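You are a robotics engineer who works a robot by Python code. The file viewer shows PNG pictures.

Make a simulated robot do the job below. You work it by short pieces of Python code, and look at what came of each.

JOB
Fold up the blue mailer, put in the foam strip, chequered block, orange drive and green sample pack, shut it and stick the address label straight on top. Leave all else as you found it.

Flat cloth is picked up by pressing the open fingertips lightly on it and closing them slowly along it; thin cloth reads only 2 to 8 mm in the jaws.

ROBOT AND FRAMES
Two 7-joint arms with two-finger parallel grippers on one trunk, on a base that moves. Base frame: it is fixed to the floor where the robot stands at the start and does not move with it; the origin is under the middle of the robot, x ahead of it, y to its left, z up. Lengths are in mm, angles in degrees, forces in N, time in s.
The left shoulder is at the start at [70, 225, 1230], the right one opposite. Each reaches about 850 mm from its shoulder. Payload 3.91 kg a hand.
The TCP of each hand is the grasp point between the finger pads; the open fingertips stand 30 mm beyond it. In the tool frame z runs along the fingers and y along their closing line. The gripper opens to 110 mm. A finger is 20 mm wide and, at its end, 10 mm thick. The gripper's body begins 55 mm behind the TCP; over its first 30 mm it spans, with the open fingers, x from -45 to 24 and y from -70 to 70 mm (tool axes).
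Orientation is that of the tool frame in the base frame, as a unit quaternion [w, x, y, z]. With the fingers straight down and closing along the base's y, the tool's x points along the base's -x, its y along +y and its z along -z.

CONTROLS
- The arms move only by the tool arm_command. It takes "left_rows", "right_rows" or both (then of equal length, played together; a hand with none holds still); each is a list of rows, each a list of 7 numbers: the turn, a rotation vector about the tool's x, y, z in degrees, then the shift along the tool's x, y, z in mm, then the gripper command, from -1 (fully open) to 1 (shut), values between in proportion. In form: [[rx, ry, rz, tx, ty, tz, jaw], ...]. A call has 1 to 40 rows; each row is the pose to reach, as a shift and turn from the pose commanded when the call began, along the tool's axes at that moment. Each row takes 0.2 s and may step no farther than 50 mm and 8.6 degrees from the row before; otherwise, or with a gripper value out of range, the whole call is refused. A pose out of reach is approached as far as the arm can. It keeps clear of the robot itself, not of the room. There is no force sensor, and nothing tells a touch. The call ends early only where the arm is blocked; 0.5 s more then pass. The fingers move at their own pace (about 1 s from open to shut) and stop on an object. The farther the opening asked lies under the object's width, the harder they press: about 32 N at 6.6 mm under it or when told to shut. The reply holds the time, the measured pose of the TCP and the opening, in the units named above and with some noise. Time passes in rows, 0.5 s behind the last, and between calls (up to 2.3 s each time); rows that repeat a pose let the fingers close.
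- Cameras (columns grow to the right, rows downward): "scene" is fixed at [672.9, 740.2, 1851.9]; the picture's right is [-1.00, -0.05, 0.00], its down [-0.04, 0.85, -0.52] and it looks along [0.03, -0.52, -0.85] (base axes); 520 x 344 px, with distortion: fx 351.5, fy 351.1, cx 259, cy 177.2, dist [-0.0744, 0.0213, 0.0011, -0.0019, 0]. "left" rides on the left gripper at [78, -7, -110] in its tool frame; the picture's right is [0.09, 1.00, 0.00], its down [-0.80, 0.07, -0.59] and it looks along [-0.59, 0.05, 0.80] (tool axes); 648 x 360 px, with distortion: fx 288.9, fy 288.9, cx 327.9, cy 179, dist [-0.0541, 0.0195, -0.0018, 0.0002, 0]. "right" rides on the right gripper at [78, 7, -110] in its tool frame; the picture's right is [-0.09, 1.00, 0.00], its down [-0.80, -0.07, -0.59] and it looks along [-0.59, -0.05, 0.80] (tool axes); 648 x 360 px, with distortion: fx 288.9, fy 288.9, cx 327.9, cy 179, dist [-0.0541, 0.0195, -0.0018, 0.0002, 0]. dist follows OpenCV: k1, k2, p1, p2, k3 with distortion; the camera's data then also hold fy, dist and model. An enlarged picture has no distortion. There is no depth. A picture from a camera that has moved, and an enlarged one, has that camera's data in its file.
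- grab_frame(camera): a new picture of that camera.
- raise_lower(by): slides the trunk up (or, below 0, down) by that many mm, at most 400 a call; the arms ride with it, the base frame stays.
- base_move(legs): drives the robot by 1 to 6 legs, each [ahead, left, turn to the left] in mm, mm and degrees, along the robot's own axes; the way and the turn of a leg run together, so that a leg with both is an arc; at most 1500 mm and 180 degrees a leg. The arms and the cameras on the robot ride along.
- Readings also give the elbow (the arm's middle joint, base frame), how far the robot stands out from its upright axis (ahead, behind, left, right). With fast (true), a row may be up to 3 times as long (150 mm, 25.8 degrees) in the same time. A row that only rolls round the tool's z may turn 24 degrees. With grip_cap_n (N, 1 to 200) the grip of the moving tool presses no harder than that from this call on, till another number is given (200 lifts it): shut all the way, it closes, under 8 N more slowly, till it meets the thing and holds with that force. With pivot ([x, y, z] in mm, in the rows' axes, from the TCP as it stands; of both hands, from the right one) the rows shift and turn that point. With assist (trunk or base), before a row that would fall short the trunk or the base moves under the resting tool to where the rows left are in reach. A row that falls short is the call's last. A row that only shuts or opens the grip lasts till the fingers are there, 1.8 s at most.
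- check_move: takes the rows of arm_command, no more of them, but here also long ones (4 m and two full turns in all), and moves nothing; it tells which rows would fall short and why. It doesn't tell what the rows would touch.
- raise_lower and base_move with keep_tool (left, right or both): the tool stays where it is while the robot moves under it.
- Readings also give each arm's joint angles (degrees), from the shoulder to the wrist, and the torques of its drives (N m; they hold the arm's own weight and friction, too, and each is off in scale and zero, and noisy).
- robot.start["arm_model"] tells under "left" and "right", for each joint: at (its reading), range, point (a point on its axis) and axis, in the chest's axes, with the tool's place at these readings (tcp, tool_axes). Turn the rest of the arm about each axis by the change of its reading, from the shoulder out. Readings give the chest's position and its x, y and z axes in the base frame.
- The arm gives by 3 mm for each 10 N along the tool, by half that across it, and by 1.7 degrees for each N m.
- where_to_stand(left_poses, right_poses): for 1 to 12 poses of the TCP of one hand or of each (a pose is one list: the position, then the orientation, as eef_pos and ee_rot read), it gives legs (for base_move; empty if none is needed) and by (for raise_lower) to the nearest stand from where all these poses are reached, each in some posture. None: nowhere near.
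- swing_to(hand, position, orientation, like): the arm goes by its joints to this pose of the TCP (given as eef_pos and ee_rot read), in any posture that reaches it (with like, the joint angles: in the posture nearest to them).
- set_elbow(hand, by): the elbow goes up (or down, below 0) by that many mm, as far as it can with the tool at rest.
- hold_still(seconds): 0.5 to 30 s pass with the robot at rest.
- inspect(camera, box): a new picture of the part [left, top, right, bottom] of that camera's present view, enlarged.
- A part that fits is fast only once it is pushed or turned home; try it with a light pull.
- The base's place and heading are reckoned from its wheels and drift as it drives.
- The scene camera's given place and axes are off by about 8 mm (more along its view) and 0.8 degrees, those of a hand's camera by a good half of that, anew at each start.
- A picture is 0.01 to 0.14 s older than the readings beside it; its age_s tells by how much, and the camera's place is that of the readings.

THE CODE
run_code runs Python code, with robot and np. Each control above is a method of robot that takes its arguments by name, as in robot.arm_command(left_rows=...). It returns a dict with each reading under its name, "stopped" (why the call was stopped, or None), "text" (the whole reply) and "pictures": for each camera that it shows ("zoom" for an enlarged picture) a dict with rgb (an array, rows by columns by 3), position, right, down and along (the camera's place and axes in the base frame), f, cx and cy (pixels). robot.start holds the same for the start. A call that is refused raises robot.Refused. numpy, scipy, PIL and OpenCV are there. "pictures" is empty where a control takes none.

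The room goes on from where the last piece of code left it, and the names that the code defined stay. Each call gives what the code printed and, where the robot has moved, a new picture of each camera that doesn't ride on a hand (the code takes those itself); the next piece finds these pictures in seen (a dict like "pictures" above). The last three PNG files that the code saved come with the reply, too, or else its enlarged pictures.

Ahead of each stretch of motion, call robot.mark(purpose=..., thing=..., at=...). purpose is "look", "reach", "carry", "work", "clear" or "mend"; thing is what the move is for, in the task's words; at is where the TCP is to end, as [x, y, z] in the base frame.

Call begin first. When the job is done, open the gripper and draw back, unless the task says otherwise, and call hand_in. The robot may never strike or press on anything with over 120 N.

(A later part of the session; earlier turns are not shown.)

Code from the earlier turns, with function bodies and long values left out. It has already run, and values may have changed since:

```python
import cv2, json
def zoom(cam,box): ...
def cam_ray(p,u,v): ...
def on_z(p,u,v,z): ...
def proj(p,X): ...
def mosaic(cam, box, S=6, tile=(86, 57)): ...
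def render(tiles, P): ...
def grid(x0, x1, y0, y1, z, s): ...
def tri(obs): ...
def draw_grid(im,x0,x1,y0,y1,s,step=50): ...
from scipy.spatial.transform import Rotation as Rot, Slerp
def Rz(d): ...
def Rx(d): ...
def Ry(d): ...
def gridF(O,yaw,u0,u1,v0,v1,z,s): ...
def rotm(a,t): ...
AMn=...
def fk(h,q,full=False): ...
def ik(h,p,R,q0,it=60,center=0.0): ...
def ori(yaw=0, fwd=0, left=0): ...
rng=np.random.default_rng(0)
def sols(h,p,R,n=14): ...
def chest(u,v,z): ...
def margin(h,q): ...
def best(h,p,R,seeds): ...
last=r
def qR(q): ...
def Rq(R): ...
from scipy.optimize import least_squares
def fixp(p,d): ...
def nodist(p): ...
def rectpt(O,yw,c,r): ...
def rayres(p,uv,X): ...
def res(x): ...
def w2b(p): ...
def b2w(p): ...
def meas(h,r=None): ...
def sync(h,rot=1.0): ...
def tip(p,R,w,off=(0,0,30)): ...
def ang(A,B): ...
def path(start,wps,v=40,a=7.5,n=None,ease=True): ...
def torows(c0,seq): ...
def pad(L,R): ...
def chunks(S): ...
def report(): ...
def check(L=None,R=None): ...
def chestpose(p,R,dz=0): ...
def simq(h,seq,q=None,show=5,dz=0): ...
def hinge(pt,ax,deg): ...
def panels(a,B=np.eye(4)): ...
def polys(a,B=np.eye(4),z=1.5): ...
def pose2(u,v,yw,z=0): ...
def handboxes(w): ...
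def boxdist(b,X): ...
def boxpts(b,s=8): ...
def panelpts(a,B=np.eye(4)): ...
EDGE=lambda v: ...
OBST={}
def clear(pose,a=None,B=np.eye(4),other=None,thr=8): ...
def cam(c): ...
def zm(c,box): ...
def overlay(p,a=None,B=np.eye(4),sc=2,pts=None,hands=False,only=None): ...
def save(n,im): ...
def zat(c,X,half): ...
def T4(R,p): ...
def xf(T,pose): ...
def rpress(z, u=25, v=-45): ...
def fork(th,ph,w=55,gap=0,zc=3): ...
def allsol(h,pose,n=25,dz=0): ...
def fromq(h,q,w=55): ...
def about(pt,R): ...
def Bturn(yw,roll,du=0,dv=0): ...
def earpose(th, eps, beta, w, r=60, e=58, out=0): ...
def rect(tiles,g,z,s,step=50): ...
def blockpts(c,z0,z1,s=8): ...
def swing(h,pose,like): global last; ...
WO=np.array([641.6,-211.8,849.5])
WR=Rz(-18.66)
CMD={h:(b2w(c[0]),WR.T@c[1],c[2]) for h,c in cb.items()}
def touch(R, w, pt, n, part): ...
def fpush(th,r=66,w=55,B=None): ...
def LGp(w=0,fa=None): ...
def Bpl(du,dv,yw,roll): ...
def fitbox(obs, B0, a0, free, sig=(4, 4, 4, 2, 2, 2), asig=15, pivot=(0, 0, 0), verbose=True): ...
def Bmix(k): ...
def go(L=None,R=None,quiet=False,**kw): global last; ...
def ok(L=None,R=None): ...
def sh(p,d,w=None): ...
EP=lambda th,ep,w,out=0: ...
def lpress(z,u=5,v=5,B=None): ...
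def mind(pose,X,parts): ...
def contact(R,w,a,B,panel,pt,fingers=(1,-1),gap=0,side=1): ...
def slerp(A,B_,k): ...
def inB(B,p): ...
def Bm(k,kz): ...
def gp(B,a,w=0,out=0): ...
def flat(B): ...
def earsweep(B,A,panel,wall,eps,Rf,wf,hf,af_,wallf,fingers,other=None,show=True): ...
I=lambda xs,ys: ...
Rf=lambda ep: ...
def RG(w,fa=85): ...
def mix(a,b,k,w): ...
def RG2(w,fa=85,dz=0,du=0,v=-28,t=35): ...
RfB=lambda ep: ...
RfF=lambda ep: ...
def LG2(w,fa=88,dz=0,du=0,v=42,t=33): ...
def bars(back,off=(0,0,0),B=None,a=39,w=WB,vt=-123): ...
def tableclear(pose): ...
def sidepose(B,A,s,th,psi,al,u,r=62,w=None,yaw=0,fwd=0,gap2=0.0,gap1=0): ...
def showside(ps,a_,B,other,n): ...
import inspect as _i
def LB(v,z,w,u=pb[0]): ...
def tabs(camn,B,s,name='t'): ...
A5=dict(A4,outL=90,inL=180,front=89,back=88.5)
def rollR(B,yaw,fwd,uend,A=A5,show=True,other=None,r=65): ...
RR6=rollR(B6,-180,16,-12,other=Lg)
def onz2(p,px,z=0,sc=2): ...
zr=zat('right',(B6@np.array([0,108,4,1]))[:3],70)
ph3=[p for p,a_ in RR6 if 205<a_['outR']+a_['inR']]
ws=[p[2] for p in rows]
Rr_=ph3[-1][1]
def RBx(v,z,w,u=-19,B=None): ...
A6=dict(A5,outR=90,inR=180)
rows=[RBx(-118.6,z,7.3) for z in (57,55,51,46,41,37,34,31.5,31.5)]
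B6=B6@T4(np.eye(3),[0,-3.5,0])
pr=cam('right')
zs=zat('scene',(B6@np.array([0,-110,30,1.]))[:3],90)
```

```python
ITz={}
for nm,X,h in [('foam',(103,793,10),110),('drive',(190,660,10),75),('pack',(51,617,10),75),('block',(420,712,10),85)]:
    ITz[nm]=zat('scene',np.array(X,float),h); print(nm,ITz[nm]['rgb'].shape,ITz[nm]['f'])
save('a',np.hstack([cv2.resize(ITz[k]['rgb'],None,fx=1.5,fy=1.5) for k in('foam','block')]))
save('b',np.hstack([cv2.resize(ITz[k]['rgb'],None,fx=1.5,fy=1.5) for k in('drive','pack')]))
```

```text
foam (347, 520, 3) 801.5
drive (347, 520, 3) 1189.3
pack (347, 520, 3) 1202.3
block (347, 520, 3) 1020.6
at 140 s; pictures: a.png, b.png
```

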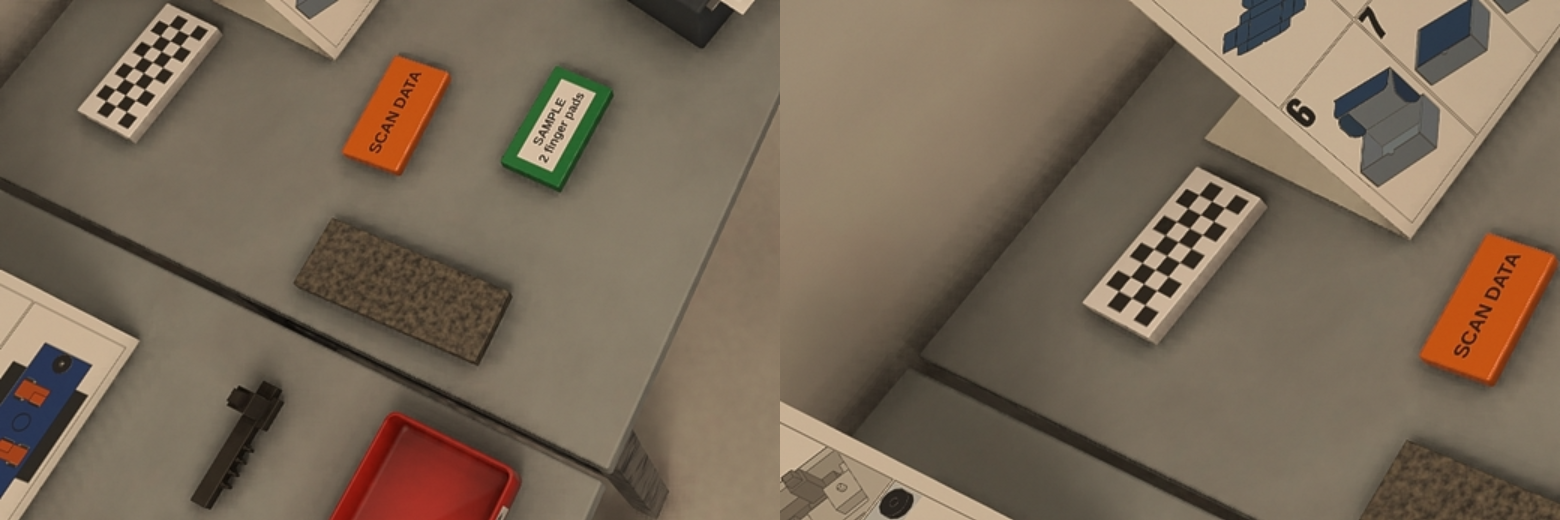

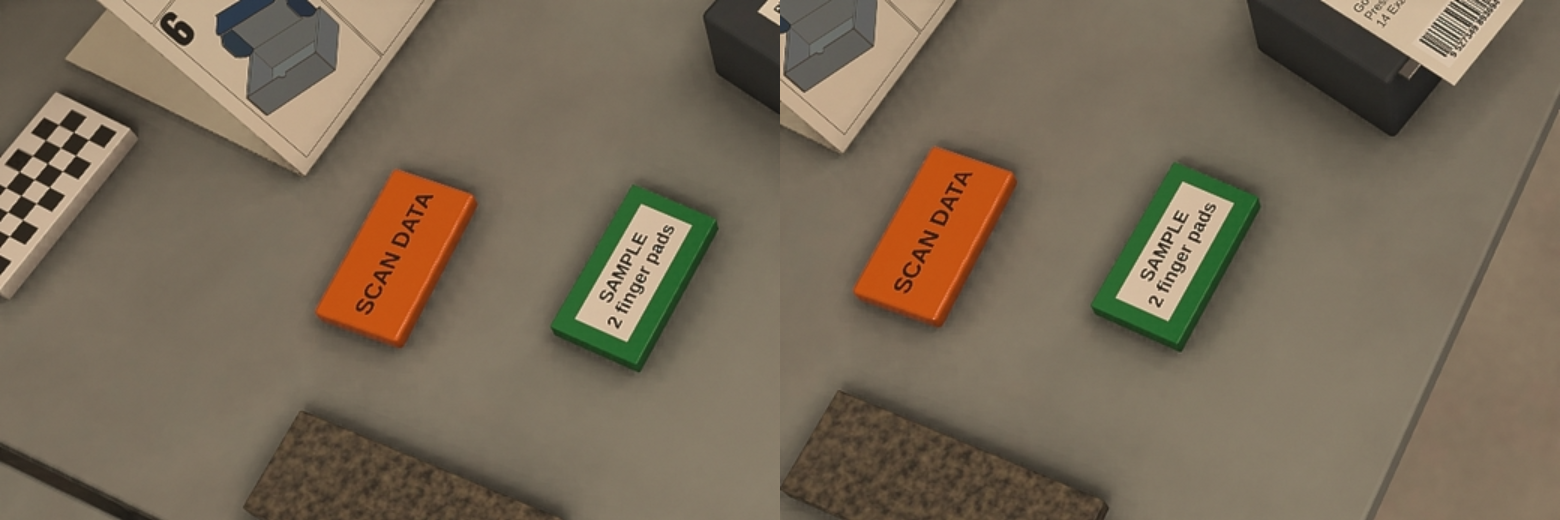

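```python
for nm,X,h in [('foam',(103,793,10),46),('drive',(190,660,10),43),('pack',(51,617,10),43),('block',(420,712,10),43)]:
    ITz[nm]=zat('scene',np.array(X,float),h)
save('a',np.vstack([cv2.resize(ITz[k]['rgb'],None,fx=2,fy=2,interpolation=cv2.INTER_CUBIC) for k in('foam','block')]))
save('b',np.vstack([cv2.resize(ITz[k]['rgb'],None,fx=2,fy=2,interpolation=cv2.INTER_CUBIC) for k in('drive','pack')]))
print([ITz[k]['rgb'].shape for k in ITz]); print(b2w(ITz['foam']['position']))
```

```text
[(347, 520, 3), (347, 520, 3), (347, 520, 3), (347, 520, 3)]
[-279.42  916.46 1008.12]
at 140 s; pictures: a.png, b.png
```

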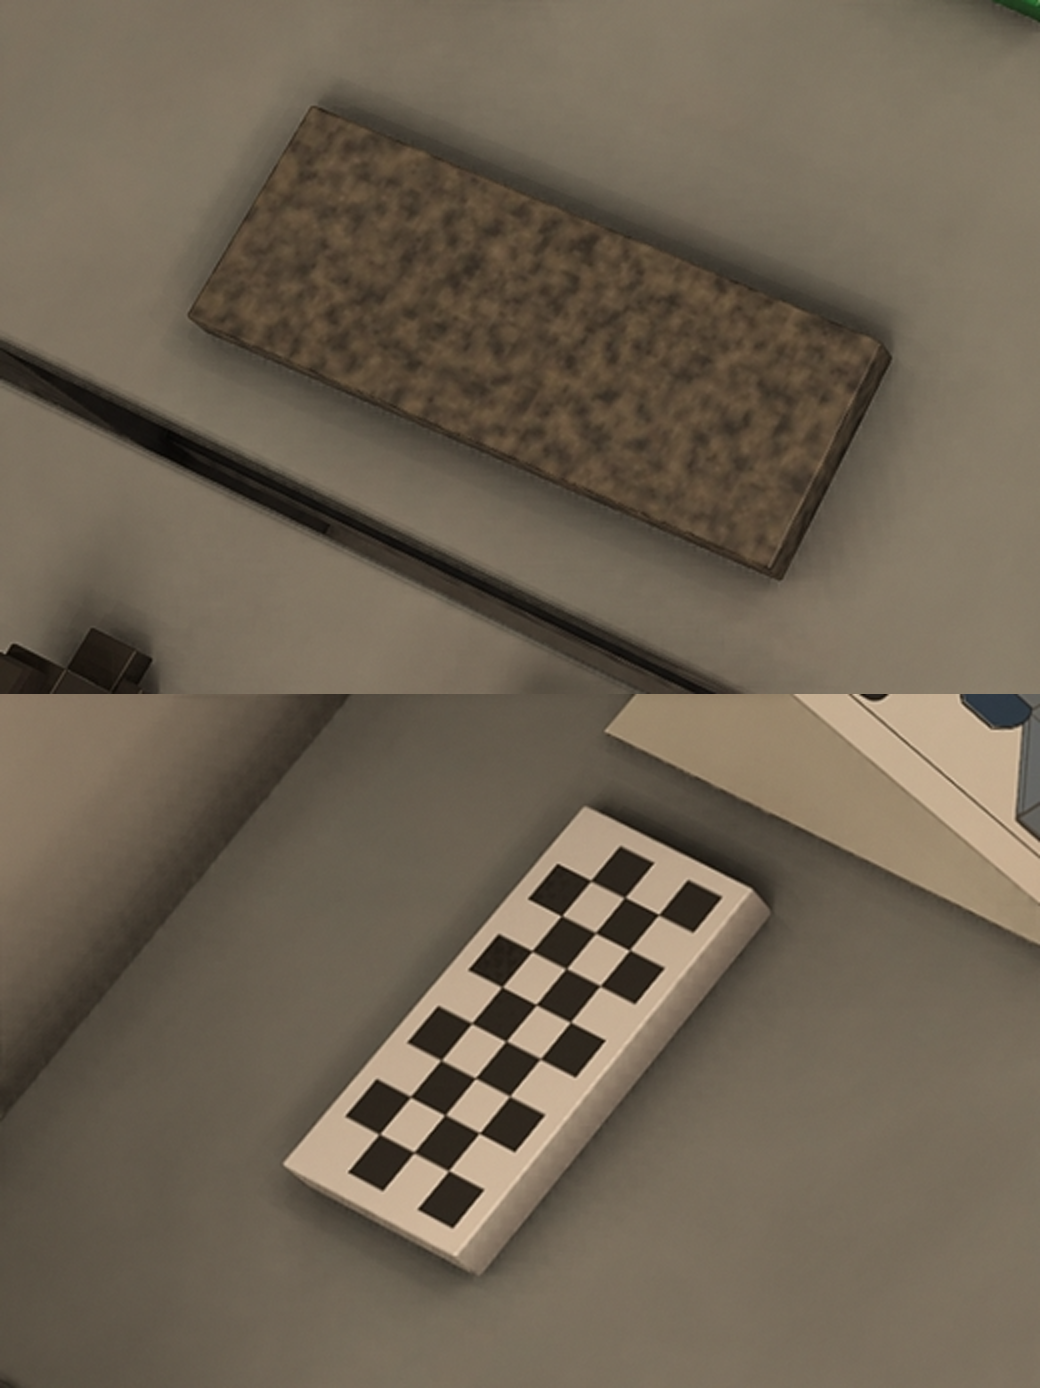

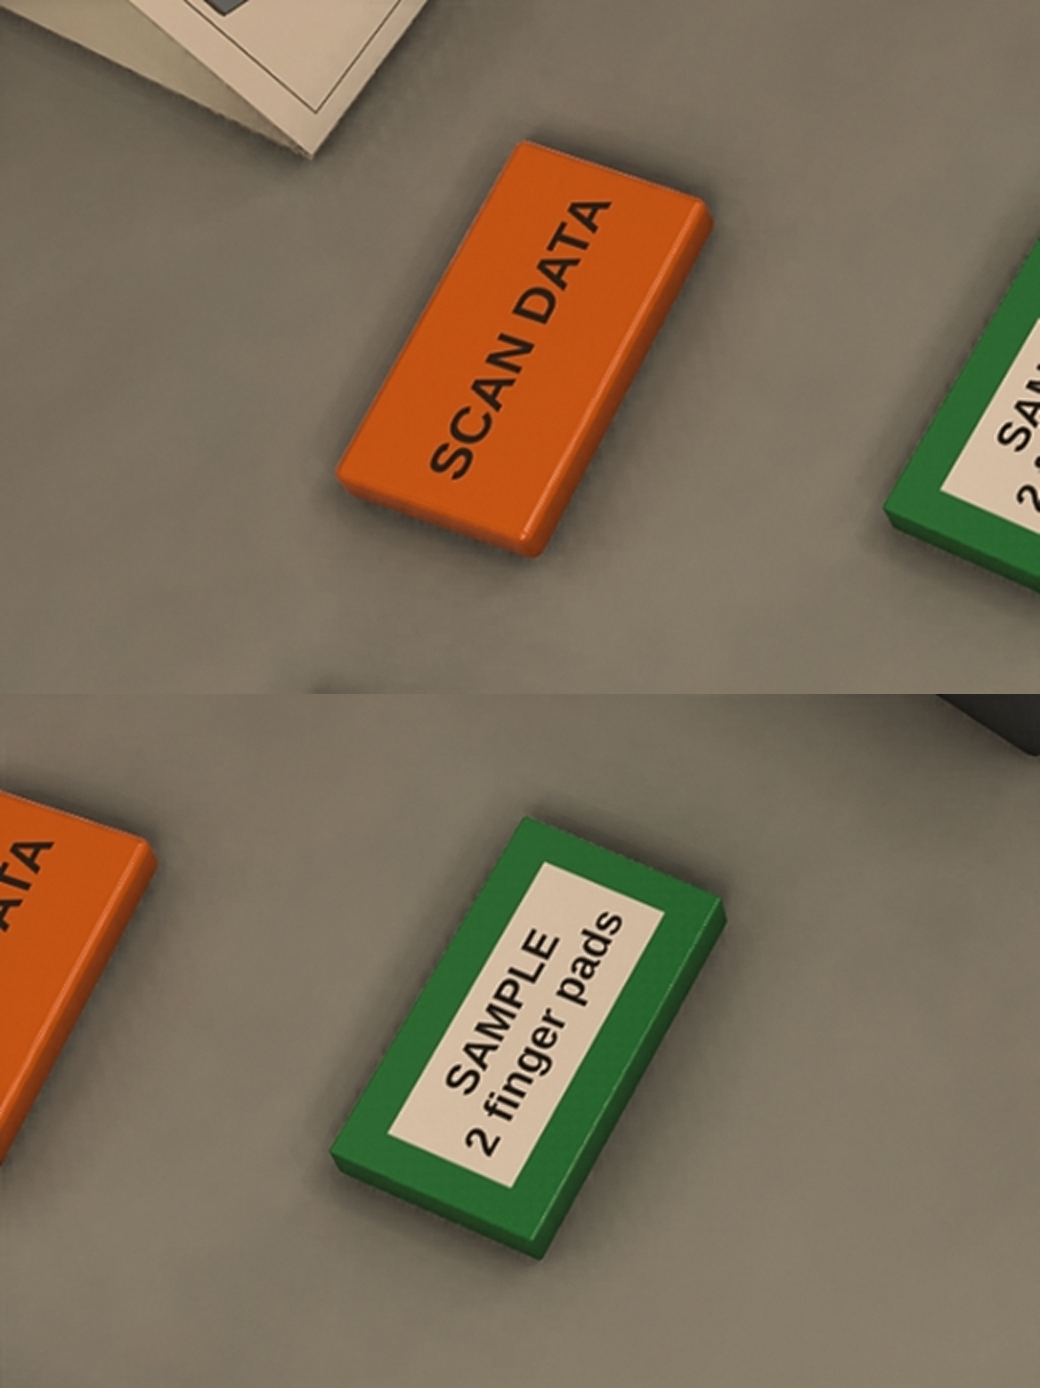

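```python
# corners: (su,sv,top) -> pixel ; picture left = +u, picture down = +v
PK={'foam':{(1,-1,1):(312,106),(1,1,1):(188,316),(-1,-1,1):(880,341),(-1,1,1):(771,568),(-1,-1,0):(892,357),(-1,1,0):(783,580),(1,1,0):(210,332)},
    'block':{(1,-1,1):(586,806-694),(1,1,1):(283,1165-694),(-1,-1,1):(752,887-694),(-1,1,1):(456,1257-694),(-1,-1,0):(771,908-694),(-1,1,0):(479,1276-694)},
    'drive':{(1,-1,1):(521,138),(1,1,1):(332,471),(-1,-1,1):(704,198),(-1,1,1):(526,543),(-1,-1,0):(716,217),(-1,1,0):(539,561),(1,1,0):(346,490)},
    'pack':{(1,-1,1):(526,816-694),(1,1,1):(330,1152-694),(-1,-1,1):(721,897-694),(-1,1,1):(535,1241-694),(-1,-1,0):(728,920-694),(-1,1,0):(542,1261-694),(1,1,0):(340,1171-694)}}
IT={}
for nm,x0 in [('foam',(103,793,0,170,60,18)),('block',(420,712,0,60,120,25)),('drive',(190,660,0,55,100,14)),('pack',(51,617,0,58,100,20))]:
    def f(x):
        return np.concatenate([(proj(ITz[nm],w2b((pose2(*x[:3])@np.array([k[0]*x[3]/2,k[1]*x[4]/2,k[2]*x[5],1]))[:3]))[0]+0.5)*2-0.5-np.array(px) for k,px in PK[nm].items()])
    s=least_squares(f,np.array(x0,float)); IT[nm]=s.x; print(nm,s.x.round(1),'rms',np.sqrt(np.mean(s.fun**2)).round(1))
for px in [(606,733-694)]: print('card back foot',onz2(ITz['block'],px))
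print('card front foot',onz2(ITz['drive'],(311,158)))
print({k:(v.min(0).round(),v.max(0).round()) for k,v in OBST.items()})
print(robot.start['arm_model']['left'].keys() if isinstance(robot.start['arm_model']['left'],dict) else robot.start['arm_model']['left'])
print(AMn['left'])
```

```text
foam [103.8 789.8   1.3 168.9  59.2  15.7] rms 0.8
block [423.2 707.6  -3.2  59.2 120.4  13.3] rms 0.5
drive [192.3 656.9   3.5  55.1  99.5  12.3] rms 1.4
pack [ 52.5 613.3  -1.1  57.5  99.7  13.8] rms 0.6
card back foot [468.26 620.65   0.  ]
card front foot [277.52 632.     0.  ]
{'disp': (array([-87., 356.,   0.]), array([ 71., 495.,  77.])), 'card': (array([254., 211.,   0.]), array([385., 634., 290.]))}
dict_keys(['at', 'range', 'point', 'axis', 'slides', 'tcp', 'tool_axes'])
{'at': array([-37.2 , 133.93,  36.92, 105.71, -70.87,  29.51, 138.15]), 'rng': array([[ -66.,  170.],
       [ -23.,  147.],
       [-147.,  147.],
       [   2.,  144.],
       [ -84.,   84.],
       [-115.,  115.],
       [-172.,  172.]]), 'pt': array([[ 65.9, 154. ,   0.5],
       [ 65.9, 224. ,   0.6],
       [103.5, 288.8,  50.5],
       [209.2, 431.6, 164.2],
       [436.4, 273.4,  94. ],
       [464.4, 298.1,  29. ],
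       [464.7, 298.1, -26. ]]), 'ax': array([[ 0.  , -1.  , -0.  ],
       [ 0.8 ,  0.  , -0.6 ],
       [-0.42, -0.72, -0.55],
       [ 0.13,  0.56, -0.82],
       [-0.65, -0.58, -0.5 ],
       [-0.67,  0.75, -0.  ],
       [-0.01, -0.  ,  1.  ]]), 'tcp': array([ 465.5,  298.2, -161. ]), 'R': array([[-1.  ,  0.  ,  0.01],
       [ 0.  ,  1.  ,  0.  ],
       [-0.01,  0.  , -1.  ]])}
at 140 s; pictures: none, as the robot has not moved
```

```python
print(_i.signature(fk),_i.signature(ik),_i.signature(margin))
def joints(h,q):
    M=AMn[h]; T=np.eye(4); out=[]
    for i in range(7):
        out.append((T@np.r_[M['pt'][i],1])[:3]); T=T@hinge(M['pt'][i],M['ax'][i]/np.linalg.norm(M['ax'][i]),q[i]-M['at'][i])
    out.append((T@np.r_[M['tcp'],1])[:3]); return np.array(out)
def chestT(u=None,v=None,hd=None,z=None):
    if u is None:
        A=Rot.from_matrix(np.array(last['chest axes']).T).as_matrix(); return T4(WR.T@A,b2w(last['chest position'])-[0,0,4])
    return T4(Rz(hd),[u,v,z-4])
def inC(C,pose): return C[:3,:3].T@(pose[0]-C[:3,3]),C[:3,:3].T@pose[1]
def armW(h,q,C): return joints(h,q)@C[:3,:3].T+C[:3,3]
C=chestT(); print(C.round(2))
for h in('left','right'):
    J=armW(h,np.array(last[h+'_joint angles']),C); print(J.round(0),b2w(last[h+'_elbow']).round(0),meas(h)[0].round(0))
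def armclear(h,q,C,sets,thr=40):
    J=armW(h,q,C); out={}
    for nm,a,b,r in(('upper',1,3,58),('fore',3,4,52),('w1',4,5,45),('w2',5,6,45)):
        for k,X in sets.items():
            d=J[b]-J[a]; t=np.clip((X-J[a])@d/(d@d),0,1); m=np.linalg.norm(X-J[a]-t[:,None]*d,axis=1).min()-r
            if m<thr: out[nm+'/'+k]=round(float(m))
    return out
# card as an A frame
fa,fb=np.array([254,211,0.]),np.array([278,634,0.]); ba,bb=fa+[191,-11,0],fb+[191,-11,0]
ta,tb=(fa+ba)/2+[0,0,290],(fb+bb)/2+[0,0,290]
def quad(a,b,c,d,n=30): 
    s=np.linspace(0,1,n)[:,None,None]; t=np.linspace(0,1,n)[None,:,None]; return ((a*(1-s)+b*s)*(1-t)+(d*(1-s)+c*s)*t).reshape(-1,3)
zs=zat('scene',np.array([330,420,140.]),130); save('s',overlay(zs,pts=np.array([fa,fb,ba,bb,ta,tb,[385,634,290],[360,211,290]])))
```

```text
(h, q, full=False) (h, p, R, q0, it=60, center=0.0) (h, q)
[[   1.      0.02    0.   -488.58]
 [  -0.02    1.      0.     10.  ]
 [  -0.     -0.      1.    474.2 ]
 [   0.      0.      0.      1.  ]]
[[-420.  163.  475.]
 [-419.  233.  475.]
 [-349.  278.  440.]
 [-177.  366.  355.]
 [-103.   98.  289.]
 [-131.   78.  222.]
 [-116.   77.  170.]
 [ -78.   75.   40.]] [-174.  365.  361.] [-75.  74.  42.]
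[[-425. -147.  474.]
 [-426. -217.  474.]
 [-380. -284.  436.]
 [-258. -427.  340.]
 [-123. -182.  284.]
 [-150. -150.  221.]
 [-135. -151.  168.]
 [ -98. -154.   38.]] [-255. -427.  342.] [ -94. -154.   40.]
at 140 s; pictures: s.png
```

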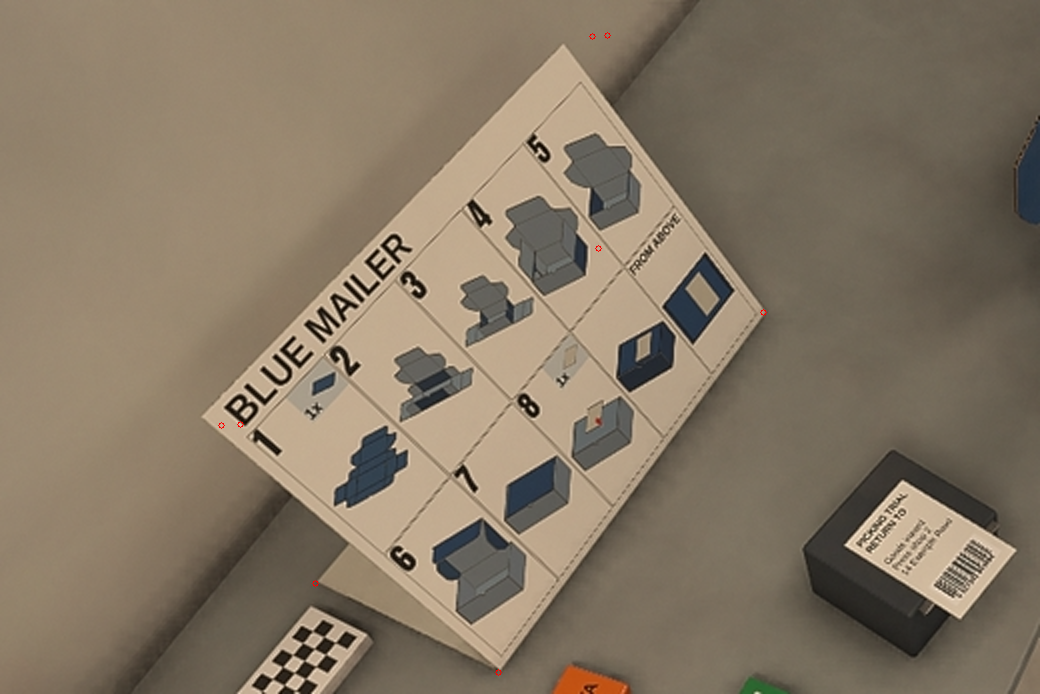

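```python
def ray_plane(p,px,P0,n,sc=2):
    a=(np.array(px,float)+0.5)/sc-0.5; X0=b2w(on_z(p,a[0],a[1],WO[2])); O=b2w(p['position']); d=X0-O
    return O+d*((P0-O)@n)/(d@n)
e=(fb-fa)/np.linalg.norm(fb-fa)
tb=ray_plane(zs,(201,416),fb,e); ta=ray_plane(zs,(563,44),fa,e); print(ta.round(),tb.round())
ta=fa+(tb-fb)
CARD=np.vstack([quad(fa,fb,tb,ta,40),quad(ba,bb,tb*0.8+fb*0.2,ta*0.8+fa*0.2,30)]); OBST['card']=CARD
def pick(nm,z=None,w=None,lean=0,dv=0):
    x=IT[nm]; yaw=x[2]+(0 if nm=='foam' else -90); wid=x[4] if nm=='foam' else x[3]
    R=Rz(x[2])@ori(yaw-x[2],0,lean); return tip([x[0],x[1]+dv,2.5+10*abs(np.sin(np.radians(lean))) if z is None else z],R,wid+20 if w is None else w)
def best(h,C,pose,q0=None,n=10):
    lo,hi=AMn[h]['rng'].T; out=[]
    for i in range(n):
        q,e=ik(h,*inC(C,pose),q0 if (i==0 and q0 is not None) else rng.uniform(lo,hi),it=70,center=0.3)
        if e<1: out.append(q)
        if i==0 and q0 is not None and e<1: break
    return max(out,key=lambda q:margin(h,q).min()) if out else None
qL0=np.array(last['left_joint angles'])
def track(h,C,seq,q,sets=None,thr=40):
    worst=1e9; cl={}; qs=[]; me=0
    for ps in seq:
        q,e=ik(h,*inC(C,ps),q,it=20,center=0.25); qs.append(q); me=max(me,e); worst=min(worst,margin(h,q).min())
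        if sets:
            for k,v in armclear(h,q,C,sets,thr).items(): cl[k]=min(cl.get(k,99),v)
    return qs,round(float(worst)),round(float(me),1),cl
import time
for (u,v,hd,z),BP in [((-290,480,-15,477),(30,160)),((-290,480,-15,400),(30,160)),((-260,470,0,420),(30,160)),((-300,520,-28,420),(30,160)),((-250,500,-15,420),(50,160))]:
    C=chestT(u,v,hd,z); Bp=pose2(*BP,-8); print('stand',u,v,hd,z,BP)
    place=xf(Bp,(np.array([-3,0,36.]),ori(-90),70))
    for nm in('foam','block','drive','pack'):
        g=pick(nm,lean=-10 if nm=='block' else 0); 
        seq=path(sh(place,[0,0,110]),[(np.array([30,430,160.]),slerp(place[1],g[1],0.5) ,70),sh(g,[0,0,110]),g],v=60,a=15)
        q0=best('left',C,place,q0=qL0-[0,0,0,0,0,0,90])
        qs,wm,me,cl=track('left',C,seq,q0,{'card':CARD})
        print('  ',nm,'place',q0.round(),'pick',qs[-1].round(),wm,me,cl)
```

```text
[401. 203. 264.] [419. 626. 273.]
stand -290 480 -15 477 (30, 160)
Traceback (most recent call last):
  File "code96", line 34, in <module>
    qs,wm,me,cl=track('left',C,seq,q0,{'card':CARD})
                ~~~~~^^^^^^^^^^^^^^^^^^^^^^^^^^^^^^^
  File "code96", line 22, in track
    q,e=ik(h,*inC(C,ps),q,it=20,center=0.25); qs.append(q); me=max(me,e); worst=min(worst,margin(h,q).min())
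        ~~^^^^^^^^^^^^^^^^^^^^^^^^^^^^^^^^^^
  File "code7", line 17, in ik
    pc,Rc,P,A=fk(h,q,True)
              ~~^^^^^^^^^^
  File "code7", line 10, in fk
    Ri=rotm(m['ax'][i],np.radians(q[i]-m['at'][i])); ti=m['pt'][i]-Ri@m['pt'][i]
                                  ~^^^
IndexError: too many indices for array: array is 0-dimensional, but 1 were indexed
at 140 s; pictures: none, as the robot has not moved
```

```python
def evalstand(u,v,hd,z,BP,verbose=True):
    C=chestT(u,v,hd,z); Bp=pose2(*BP); 
    place=xf(Bp,(np.array([-3,0,36.]),ori(-90),70)); q0=best('left',C,place,n=8)
    print('stand',u,v,hd,z,BP,'place',None if q0 is None else (q0.round(),margin('left',q0).min().round()))
    for nm in('foam','block','drive','pack'):
        g=pick(nm,lean=-10 if nm=='block' else 0); q=best('left',C,g,n=6)
        print('   ',nm,None if q is None else (q.round(),margin('left',q).min().round(),armclear('left',q,C,{'card':CARD})))
for a in [(-290,480,-15,400,(30,160,-8)),(-250,440,-10,380,(30,170,-8)),(-260,480,-28,380,(30,170,-8)),(-230,450,-15,330,(30,170,-8))]: evalstand(*a)
```

```text
stand -290 480 -15 400 (30, 160, -8) place None
    foam (array([ 11.,  97., -38., 122., -63.,  -7., 133.]), np.float64(21.0), {})
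    block (array([  54.,   11.,   17.,   37.,   41.,  -94., -138.]), np.float64(21.0), {'fore/card': 16, 'w1/card': 23})
    drive None
    pack (array([-59., 138.,  27., 135., -45.,  -9.,  90.]), np.float64(7.0), {})
stand -250 440 -10 380 (30, 170, -8) place None
    foam None
    block (array([  52.,   14.,   34.,   40.,  -62., -101.,  -53.]), np.float64(14.0), {})
    drive (array([-53., 133.,  23., 117., -46.,   7.,  71.]), np.float64(13.0), {})
    pack None
stand -260 480 -28 380 (30, 170, -8) place (array([  94.,  -15., -111.,   75.,  -70.,   10.,  110.]), np.float64(8.0))
    foam (array([132.,  23., 125., 135.,  27.,  -1., 155.]), np.float64(9.0), {})
    block (array([-58., 130.,   4.,  72., -24.,  41.,  56.]), np.float64(8.0), {})
    drive None
    pack None
stand -230 450 -15 330 (30, 170, -8) place None
    foam None
    block None
    drive (array([-35., 123.,  16., 128., -55.,   8.,  74.]), np.float64(16.0), {})
    pack None
at 140 s; pictures: none, as the robot has not moved
```

```python
def ik2(h,p,R,q0,it=80,wq=1.0):
    lo,hi=AMn[h]['rng'].T; q=np.clip(np.array(q0,float),lo+1,hi-1); mid=(lo+hi)/2; half=(hi-lo)/2
    for k in range(it):
        pc,Rc,P,A=fk(h,q,True); P=np.array(P); A=np.array(A)
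        e=np.r_[p-pc,Rot.from_matrix(R@Rc.T).as_rotvec()*200]
        J=np.vstack([np.cross(A,pc-P).T,A.T*200])*np.pi/180
        x=(q-mid)/half; Wd=1/(1+ 0.05/np.maximum(1-np.abs(x),1e-3)**2*0.1)
        n=np.linalg.norm(e); es=e*min(1,60/max(n,1e-9))
        JW=J*Wd; Ji=JW.T@np.linalg.inv(JW@J.T+np.eye(6)*(0.05 if n<20 else 0.5))
        g=-wq*(x**5)*8*min(1,(it-1-k)/8)
        dq=Ji@es+(np.eye(7)-Ji@J)@g
        dq*=min(1,15/np.abs(dq).max()); q=np.clip(q+dq,lo+0.2,hi-0.2)
    pc,Rc=fk(h,q)[:2]; return q,np.linalg.norm(np.r_[p-pc,Rot.from_matrix(R@Rc.T).as_rotvec()*200])
SEED={'left':[[60,30,-90,105,-70,-40,100],[20,80,-50,100,-30,10,60],[-37,130,30,105,-60,25,80],[20,30,-20,90,0,60,0]],
      'right':[[50,47,-82,112,-69,-45,-34],[24,83,-66,114,-11,26,-54],[-37,130,30,105,-60,25,-80],[20,30,-20,90,0,60,0]]}
def best(h,C,pose,all_=False):
    out=[]
    for s in SEED[h]:
        for j7 in(-100,100):
            q,e=ik2(h,*inC(C,pose),s[:6]+[j7],it=45)
            if e<1 and not any(np.abs(q-o).max()<15 for o in out): out.append(q)
    if all_: return out
    return max(out,key=lambda q:margin(h,q).min()) if out else None
t0=time.time()
for a in [(-290,480,-15,477,(30,160,-8)),(-290,480,-15,400,(30,160,-8)),(-250,440,-10,400,(30,170,-8)),(-260,480,-28,430,(30,170,-8))]:
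    u,v,hd,z,BP=a; C=chestT(u,v,hd,z); place=xf(pose2(*BP),(np.array([-3,0,36.]),ori(-90),70)); print(a)
    for nm,g in [('place',place)]+[(k,pick(k,lean=-10 if k=='block' else 0)) for k in('foam','block','drive','pack')]:
        so=best('left',C,g,True); print('  ',nm,[(q.round().astype(int).tolist(),int(margin('left',q).min())) for q in so[:3]])
print(time.time()-t0)
```

```text
(-290, 480, -15, 477, (30, 160, -8))
   place []
   foam [([42, 87, -78, 113, -57, -15, 127], 27), ([17, 87, -52, 112, -58, -16, 126], 26), ([-52, 106, 5, 114, -42, -8, 135], 13)]
   block [([73, 20, -145, 11, -37, 58, 41], 1), ([53, 19, 19, 21, -28, -77, -77], 18)]
   drive [([68, 59, -95, 98, -67, -14, 55], 16), ([-3, -2, 13, 104, -6, -101, -79], 13)]
   pack [([61, 61, -97, 122, -68, -29, 70], 16), ([-28, 8, -9, 125, 23, -97, -87], 18)]
(-290, 480, -15, 400, (30, 160, -8))
   place []
   foam [([50, 95, -74, 122, -68, -9, 132], 15), ([16, 97, -42, 122, -64, -8, 133], 19), ([-4, 101, -26, 123, -59, -5, 135], 21)]
   block [([85, 25, -133, 21, -60, 49, 23], 13), ([60, 24, 15, 19, -61, -81, -46], 17)]
   drive [([87, 62, -106, 107, -73, -6, 62], 11), ([-57, 137, 22, 111, -42, 9, 76], 8), ([0, 1, 11, 113, 1, -114, -83], 1)]
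   pack [([85, 62, -110, 133, -73, -18, 82], 10), ([-58, 139, 26, 135, -43, -9, 90], 7), ([-26, 8, -7, 136, 14, -110, -79], 4)]
(-250, 440, -10, 400, (30, 170, -8))
   place []
   foam [([48, 97, -74, 123, -66, -9, 126], 17), ([15, 100, -44, 124, -60, -7, 128], 20), ([-1, 105, -32, 124, -54, -5, 130], 19)]
   block [([85, 30, -115, 28, -70, 31, 11], 13)]
   drive [([85, 65, -104, 112, -73, -9, 59], 10), ([-56, 136, 21, 115, -42, 6, 72], 10), ([-4, 0, 11, 117, 1, -114, -88], 1)]
   pack [([81, 67, -108, 137, -75, -21, 77], 6), ([-58, 137, 23, 139, -43, -13, 85], 4), ([-32, 13, -8, 140, 21, -108, -88], 3)]
(-260, 480, -28, 430, (30, 170, -8))
   place [([83, -15, -108, 68, -72, 0, 104], 8), ([16, -17, -46, 80, 3, -104, -24], 6), ([21, -16, -56, 77, 37, -105, -50], 7)]
   foam [([41, 115, -90, 129, -42, -10, 128], 15), ([19, 116, -76, 129, -32, -8, 132], 14), ([-65, 46, 50, 125, -83, -26, 114], 1)]
   block [([75, 63, -95, 53, -68, 15, 17], 15)]
   drive [([56, 86, -83, 119, -67, -14, 61], 16), ([25, 85, -50, 118, -70, -16, 60], 14), ([-44, 112, 4, 121, -46, -5, 70], 22)]
   pack [([48, 83, -86, 141, -68, -32, 78], 3), ([20, 82, -57, 140, -71, -33, 77], 3), ([-58, 122, 9, 142, -40, -25, 87], 2)]
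5.579599380493164
at 140 s; pictures: none, as the robot has not moved
```

```python
def pick(nm,z=None,w=None,lean=15,dv=0):
    x=IT[nm]; wid=x[4] if nm=='foam' else x[3]
    R=Rz(x[2]+(0 if nm=='foam' else -90))@ori(0,lean,0)
    return tip([x[0],x[1]+dv,2.0+10*abs(np.sin(np.radians(lean))) if z is None else z],R,wid+20 if w is None else w)
def placeP(Bp,z0=3,lean=15,u=-3,v=0,w=70): return xf(Bp,tip([u,v,z0+2.0+10*np.sin(np.radians(lean))],Rz(-90)@ori(0,lean,0),w))
def nat(h,C,pose,seed):
    q,e=ik2(h,*inC(C,pose),seed,it=45); return q,(margin(h,q).min() if e<1 else -e)
res=[]; t0=time.time()
for BP in [(60,185,-5),(100,190,-5)]:
  for u in(-330,-290,-250):
    for v in(330,370,410):
      for hd in(-5,-15,-25):
        for z in(420,477):
            C=chestT(u,v,hd,z); 
            m=[nat('left',C,placeP(pose2(*BP)),[70,0,-100,85,-60,-20,90])[1],nat('left',C,pick('block'),[60,60,-90,50,-50,20,30])[1]]
            if min(m)>8: m+=[nat('left',C,pick(k),[40,85,-70,115,-60,-15,90])[1] for k in('foam','pack')]
            res.append((min(m),BP,u,v,hd,z,np.round(m)))
res.sort(key=lambda r:-r[0])
for r in res[:16]: print(r[1:])
print(time.time()-t0)
```

```text
((60, 185, -5), -250, 330, -25, 477, array([23., 17., 33., 18.]))
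((100, 190, -5), -250, 330, -25, 477, array([24., 17., 33., 18.]))
((60, 185, -5), -250, 410, -15, 477, array([21., 19., 22., 15.]))
((100, 190, -5), -250, 410, -15, 477, array([22., 19., 22., 15.]))
((60, 185, -5), -250, 370, -25, 477, array([23., 23., 27., 15.]))
((100, 190, -5), -250, 370, -25, 477, array([24., 23., 27., 15.]))
((60, 185, -5), -290, 410, -25, 477, array([23., 14., 25., 17.]))
((100, 190, -5), -290, 410, -25, 477, array([24., 14., 25., 17.]))
((60, 185, -5), -250, 410, -25, 477, array([22., 22., 22., 12.]))
((100, 190, -5), -250, 410, -25, 477, array([23., 22., 22., 12.]))
((60, 185, -5), -250, 370, -15, 477, array([22., 11., 27., 17.]))
((100, 190, -5), -250, 370, -15, 477, array([23., 11., 27., 17.]))
((60, 185, -5), -250, 330, -25, 420, array([20., 20., 21., 10.]))
((100, 190, -5), -250, 330, -25, 420, array([21., 20., 21., 10.]))
((60, 185, -5), -290, 370, -25, 420, array([21.,  9., 23., 11.]))
((100, 190, -5), -290, 370, -25, 420, array([21.,  9., 23., 11.]))
13.75699257850647
at 140 s; pictures: none, as the robot has not moved
```

```python
def lidpts(a,B): 
    X=panelpts(a,B); return np.vstack([X[k] for k in('lid','tuck','duL','duR')])
def carrypath(g,pl,Bp,nm):
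    up=sh(g,[0,0,60]); 
    wps=[up]
    if nm=='block': wps=[sh(g,[-15,5,50]),(np.array([200,690,150.]),g[1],g[2])]
    mid=(np.array([45,450,175.]),slerp(g[1],pl[1],0.7),g[2])
    over=sh(pl,[0,0,0],g[2]); over=(over[0]*[1,1,0]+[0,0,150],over[1],g[2])
    return wps+[mid,sh(over,[0,40,8]),sh(over,[0,0,-25]),sh(pl,[0,0,0],g[2])]
for ST_,BP in [((-268,375,-22,477),(50,145,-10)),((-268,360,-26,477),(50,145,-10))]:
    C=chestT(*ST_); Bp=pose2(*BP); print(ST_,BP)
    for nm in('foam','block','drive','pack'):
        g=pick(nm); pl=placeP(Bp,u=-8); seq=[g]+path(g,carrypath(g,pl,Bp,nm),v=50,a=10)
        q,m=nat('left',C,g,[40,85,-70,115,-60,-15,90] if nm!='block' else [60,60,-90,50,-50,20,30]); qs=[];cl={};mm=99;me=0
        for ps in seq:
            q,e=ik2('left',*inC(C,ps),q,it=14); qs.append(q); mm=min(mm,margin('left',q).min()); me=max(me,e)
            for k,v in armclear('left',q,C,{'card':CARD,'lid':lidpts(A6,Bp)}).items(): cl[k]=min(cl.get(k,99),v)
        print(' ',nm,qs[0].round(),qs[-1].round(),round(mm),round(me,1),cl,clear(g,thr=40),clear(pl,A6,Bp,thr=12))
```

```text
(-268, 375, -22, 477) (50, 145, -10)
  foam [ 17. 112. -91. 117.  -3. -10. 113.] [  71.   10. -103.   91.  -58.  -19.   88.] 0 42.7 {'fore/lid': 14, 'w1/lid': 23} {'tip+1/table': 2.0, 'fin+1/table': 28.1, 'tip-1/table': 2.0, 'fin-1/table': 28.1} {'tip+1/base': 2.5, 'tip-1/base': 2.5, 'rail/front': 10.9, 'tip+1/table': 5.0, 'tip-1/table': 5.0}
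  block [  71.   43. -132.   18.  -43.   58.   21.] [  71.   10. -103.   91.  -58.  -19.   88.] 0 28.6 {'fore/lid': 14, 'w1/lid': 23} {'tip+1/table': 2.0, 'fin+1/table': 28.1, 'tip-1/table': 2.0, 'fin-1/table': 28.1} {'tip+1/base': 2.5, 'tip-1/base': 2.5, 'rail/front': 10.9, 'tip+1/table': 5.0, 'tip-1/table': 5.0}
  drive [ 29.  93. -69. 103. -41.   7.  34.] [  71.   10. -103.   91.  -58.  -19.   88.] 0 19.2 {'fore/lid': 14, 'w1/lid': 23} {'tip+1/table': 2.0, 'fin+1/table': 28.1, 'tip-1/table': 2.0, 'fin-1/table': 28.1} {'tip+1/base': 2.5, 'tip-1/base': 2.5, 'rail/front': 10.9, 'tip+1/table': 5.0, 'tip-1/table': 5.0}
  pack [ 17. 103. -78. 127. -23.  -7.  34.] [  70.   10. -103.   91.  -58.  -19.   88.] 0 28.6 {'fore/lid': 14, 'w1/lid': 23} {'tip+1/table': 2.0, 'fin+1/table': 28.1, 'tip-1/table': 2.0, 'fin-1/table': 28.1} {'tip+1/base': 2.5, 'tip-1/base': 2.5, 'rail/front': 10.9, 'tip+1/table': 5.0, 'tip-1/table': 5.0}
(-268, 360, -26, 477) (50, 145, -10)
  foam [ 12. 114. -96. 114.   6.  -7. 114.] [  70.   17. -103.   98.  -57.  -22.   89.] 0 54.2 {'fore/lid': 9, 'w1/lid': 19} {'tip+1/table': 2.0, 'fin+1/table': 28.1, 'tip-1/table': 2.0, 'fin-1/table': 28.1} {'tip+1/base': 2.5, 'tip-1/base': 2.5, 'rail/front': 10.9, 'tip+1/table': 5.0, 'tip-1/table': 5.0}
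  block [  70.   50. -129.   19.  -44.   57.   18.] [  70.   17. -103.   98.  -57.  -22.   89.] 0 29.8 {'fore/card': 40, 'fore/lid': 9, 'w1/lid': 19} {'tip+1/table': 2.0, 'fin+1/table': 28.1, 'tip-1/table': 2.0, 'fin-1/table': 28.1} {'tip+1/base': 2.5, 'tip-1/base': 2.5, 'rail/front': 10.9, 'tip+1/table': 5.0, 'tip-1/table': 5.0}
  drive [ 24. 100. -73. 104. -32.  11.  35.] [  70.   17. -103.   98.  -57.  -22.   89.] 0 30.8 {'fore/lid': 9, 'w1/lid': 19} {'tip+1/table': 2.0, 'fin+1/table': 28.1, 'tip-1/table': 2.0, 'fin-1/table': 28.1} {'tip+1/base': 2.5, 'tip-1/base': 2.5, 'rail/front': 10.9, 'tip+1/table': 5.0, 'tip-1/table': 5.0}
  pack [ 13. 108. -82. 127. -13.  -4.  33.] [  70.   17. -103.   98.  -57.  -22.   89.] 0 31.5 {'fore/lid': 8, 'w1/lid': 19} {'tip+1/table': 2.0, 'fin+1/table': 28.1, 'tip-1/table': 2.0, 'fin-1/table': 28.1} {'tip+1/base': 2.5, 'tip-1/base': 2.5, 'rail/front': 10.9, 'tip+1/table': 5.0, 'tip-1/table': 5.0}
at 140 s; pictures: none, as the robot has not moved
```

```python
def carrypath(g,pl,Bp,nm):
    w=g[2]; R=lambda t:slerp(g[1],pl[1],t)
    first={'foam':[sh(g,[2,0,35]),(np.array([150,700,105.]),R(0.25),w)],'block':[sh(g,[-12,3,35]),(np.array([300,715,95.]),R(0.1),w),(np.array([200,650,110.]),R(0.3),w)],
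           'drive':[sh(g,[0,0,35])],'pack':[sh(g,[3,0,35])]}[nm]
    mid=(np.array([140,500,135.]),R(0.65),w)
    over=(pl[0]*[1,1,0]+[0,0,140],pl[1],w); ey=Bp[:3,1]
    return first+[mid,sh(over,ey*170+[0,0,6]),sh(over,ey*35),sh(over,[0,0,-35]),sh(pl,[0,0,0],w)]
def trial(ST_,BP,vb=False):
    C=chestT(*ST_); Bp=pose2(*BP); print(ST_,BP)
    for nm in('foam','block','drive','pack'):
        g=pick(nm); pl=placeP(Bp,u=-8); seq=[g]+path(g,carrypath(g,pl,Bp,nm),v=50,a=10)
        q,m=nat('left',C,g,[40,85,-70,115,-60,-15,90] if nm!='block' else [60,60,-90,50,-50,20,30]); qs=[];cl={};mm=[];me=0
        for ps in seq:
            q,e=ik2('left',*inC(C,ps),q,it=20); qs.append(q); mm.append(int(margin('left',q).min())); me=max(me,e)
            for k,v in armclear('left',q,C,{'card':CARD,'lid':lidpts(A6,Bp)}).items(): cl[k]=min(cl.get(k,99),v)
            if vb: print(ps[0].round(),q.round(),round(e,1))
        print(' ',nm,qs[0].round(),qs[-1].round(),mm,round(me,1),cl)
trial((-268,375,-22,477),(55,140,-20)); trial((-290,390,-20,477),(55,150,-20));trial((-280,380,-20,500),(55,150,-20))
```

```text
(-268, 375, -22, 477) (55, 140, -20)
  foam [ 16. 112. -90. 117.  -2. -10. 113.] [  70.    9. -101.   88.  -59.  -16.   75.] [27, 23, 21, 19, 17, 14, 11, 10, 10, 12, 10, 12, 15, 18, 20, 21, 22, 24, 24] 0.0 {'fore/lid': 20, 'w1/lid': 27}
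  block [  71.   43. -132.   18.  -43.   58.   21.] [  70.    9. -101.   88.  -59.  -16.   75.] [14, 20, 17, 17, 19, 21, 24, 24, 21, 17, 14, 12, 14, 16, 19, 20, 21, 22, 24, 24] 0.0 {'fore/lid': 20, 'w1/lid': 27}
  drive [ 28.  94. -69. 103. -41.   7.  34.] [  69.    9. -101.   88.  -59.  -16.   75.] [40, 37, 30, 23, 19, 16, 11, 11, 14, 16, 19, 20, 21, 22, 24, 24] 0.0 {'fore/lid': 20, 'w1/lid': 27}
  pack [ 17. 103. -77. 127. -23.  -7.  34.] [  69.   10. -101.   88.  -59.  -16.   75.] [16, 12, 10, 11, 14, 12, 10, 12, 15, 17, 19, 20, 21, 22, 24, 24] 0.0 {'fore/lid': 20, 'w1/lid': 27}
(-290, 390, -20, 477) (55, 150, -20)
  foam [ 21. 109. -85. 116. -12. -12. 114.] [  70.    7. -101.   82.  -59.  -13.   71.] [28, 24, 22, 22, 20, 18, 16, 15, 16, 12, 12, 14, 17, 19, 20, 21, 22, 24, 24] 0.0 {'fore/lid': 24, 'w1/lid': 31}
  block [  66.   35. -145.    6.  -18.   69.   47.] [  70.    7. -101.   82.  -59.  -13.   71.] [1, 7, 18, 17, 17, 18, 19, 19, 17, 15, 14, 14, 16, 18, 19, 20, 21, 22, 24, 24] 1.1 {'fore/lid': 24, 'w1/lid': 31}
  drive [ 34.  86. -68.  99. -49.   5.  33.] [  70.    7. -101.   82.  -59.  -13.   71.] [34, 32, 26, 21, 16, 12, 12, 13, 16, 18, 20, 21, 21, 22, 24, 24] 0.0 {'fore/lid': 24, 'w1/lid': 31}
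  pack [ 22.  97. -73. 125. -32.  -8.  36.] [  70.    7. -101.   82.  -59.  -13.   71.] [19, 15, 13, 16, 13, 10, 12, 15, 17, 19, 20, 21, 22, 24, 24] 0.0 {'fore/lid': 24, 'w1/lid': 31}
(-280, 380, -20, 500) (55, 150, -20)
  foam [ 16. 106. -85. 112.  -7. -12. 113.] [  65.    8. -100.   82.  -59.  -17.   68.] [31, 27, 25, 24, 22, 19, 17, 16, 16, 14, 13, 14, 16, 19, 20, 21, 22, 25, 25] 0.0 {'fore/lid': 20, 'w1/lid': 27}
  block [  63.   36. -145.    6.  -10.   68.   53.] [  65.    8. -100.   82.  -59.  -17.   68.] [1, 8, 21, 20, 20, 22, 24, 24, 22, 19, 16, 15, 16, 18, 19, 20, 21, 22, 25, 25] 2.0 {'fore/lid': 20, 'w1/lid': 27}
  drive [ 31.  85. -69.  97. -45.   5.  31.] [ 65.   8. -99.  82. -59. -17.  68.] [39, 36, 31, 26, 21, 16, 13, 14, 15, 18, 19, 20, 21, 22, 25, 25] 0.0 {'fore/lid': 20, 'w1/lid': 27}
  pack [ 18.  96. -74. 122. -27.  -9.  33.] [  65.    8. -100.   82.  -59.  -17.   68.] [22, 17, 15, 17, 18, 12, 12, 15, 17, 19, 20, 21, 22, 25, 25] 0.0 {'fore/lid': 20, 'w1/lid': 27}
at 140 s; pictures: none, as the robot has not moved
```

```python
L0=CMD['left']; ax=L0[1][:,2]
Lrows=[(L0[0],L0[1],30)]*3+path((L0[0],L0[1],30),[(L0[0]-ax*105,L0[1],34)],v=30)
Rrows=[RBx(-115.1,36,7.3),RBx(-115.1,39.5,3),RBx(-115.1,40,3)]
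print(Rrows[-1][0].round(1),CMD['right'][0].round(1))
if ok(Lrows,Rrows):
    robot.mark(purpose='clear',thing='blue mailer: left wall',at=w2b(Lrows[-1][0]).tolist())
    go(Lrows,Rrows)
pl=cam('left'); save('l',overlay(pl,A6,B6)); tabs('left',B6,-1)
zs=zat('scene',(B6@np.array([0,-100,20,1.]))[:3],43); save('s',cv2.resize(zs['rgb'],None,fx=2,fy=2))
```

```text
[ -95.2 -155.    40. ] [ -95.2 -155.    31.5]
8 rows: left hand would fall short: row 8 (row 8: joint 5, 7 at its end (1 is at the shoulder); short by 13.0 mm and 0.0 degrees; another posture of the arm reaches the last pose; with assist the robot looks for a place from which the rows are in reach)
at 140 s; pictures: scene, l.png, t.png, s.png
```

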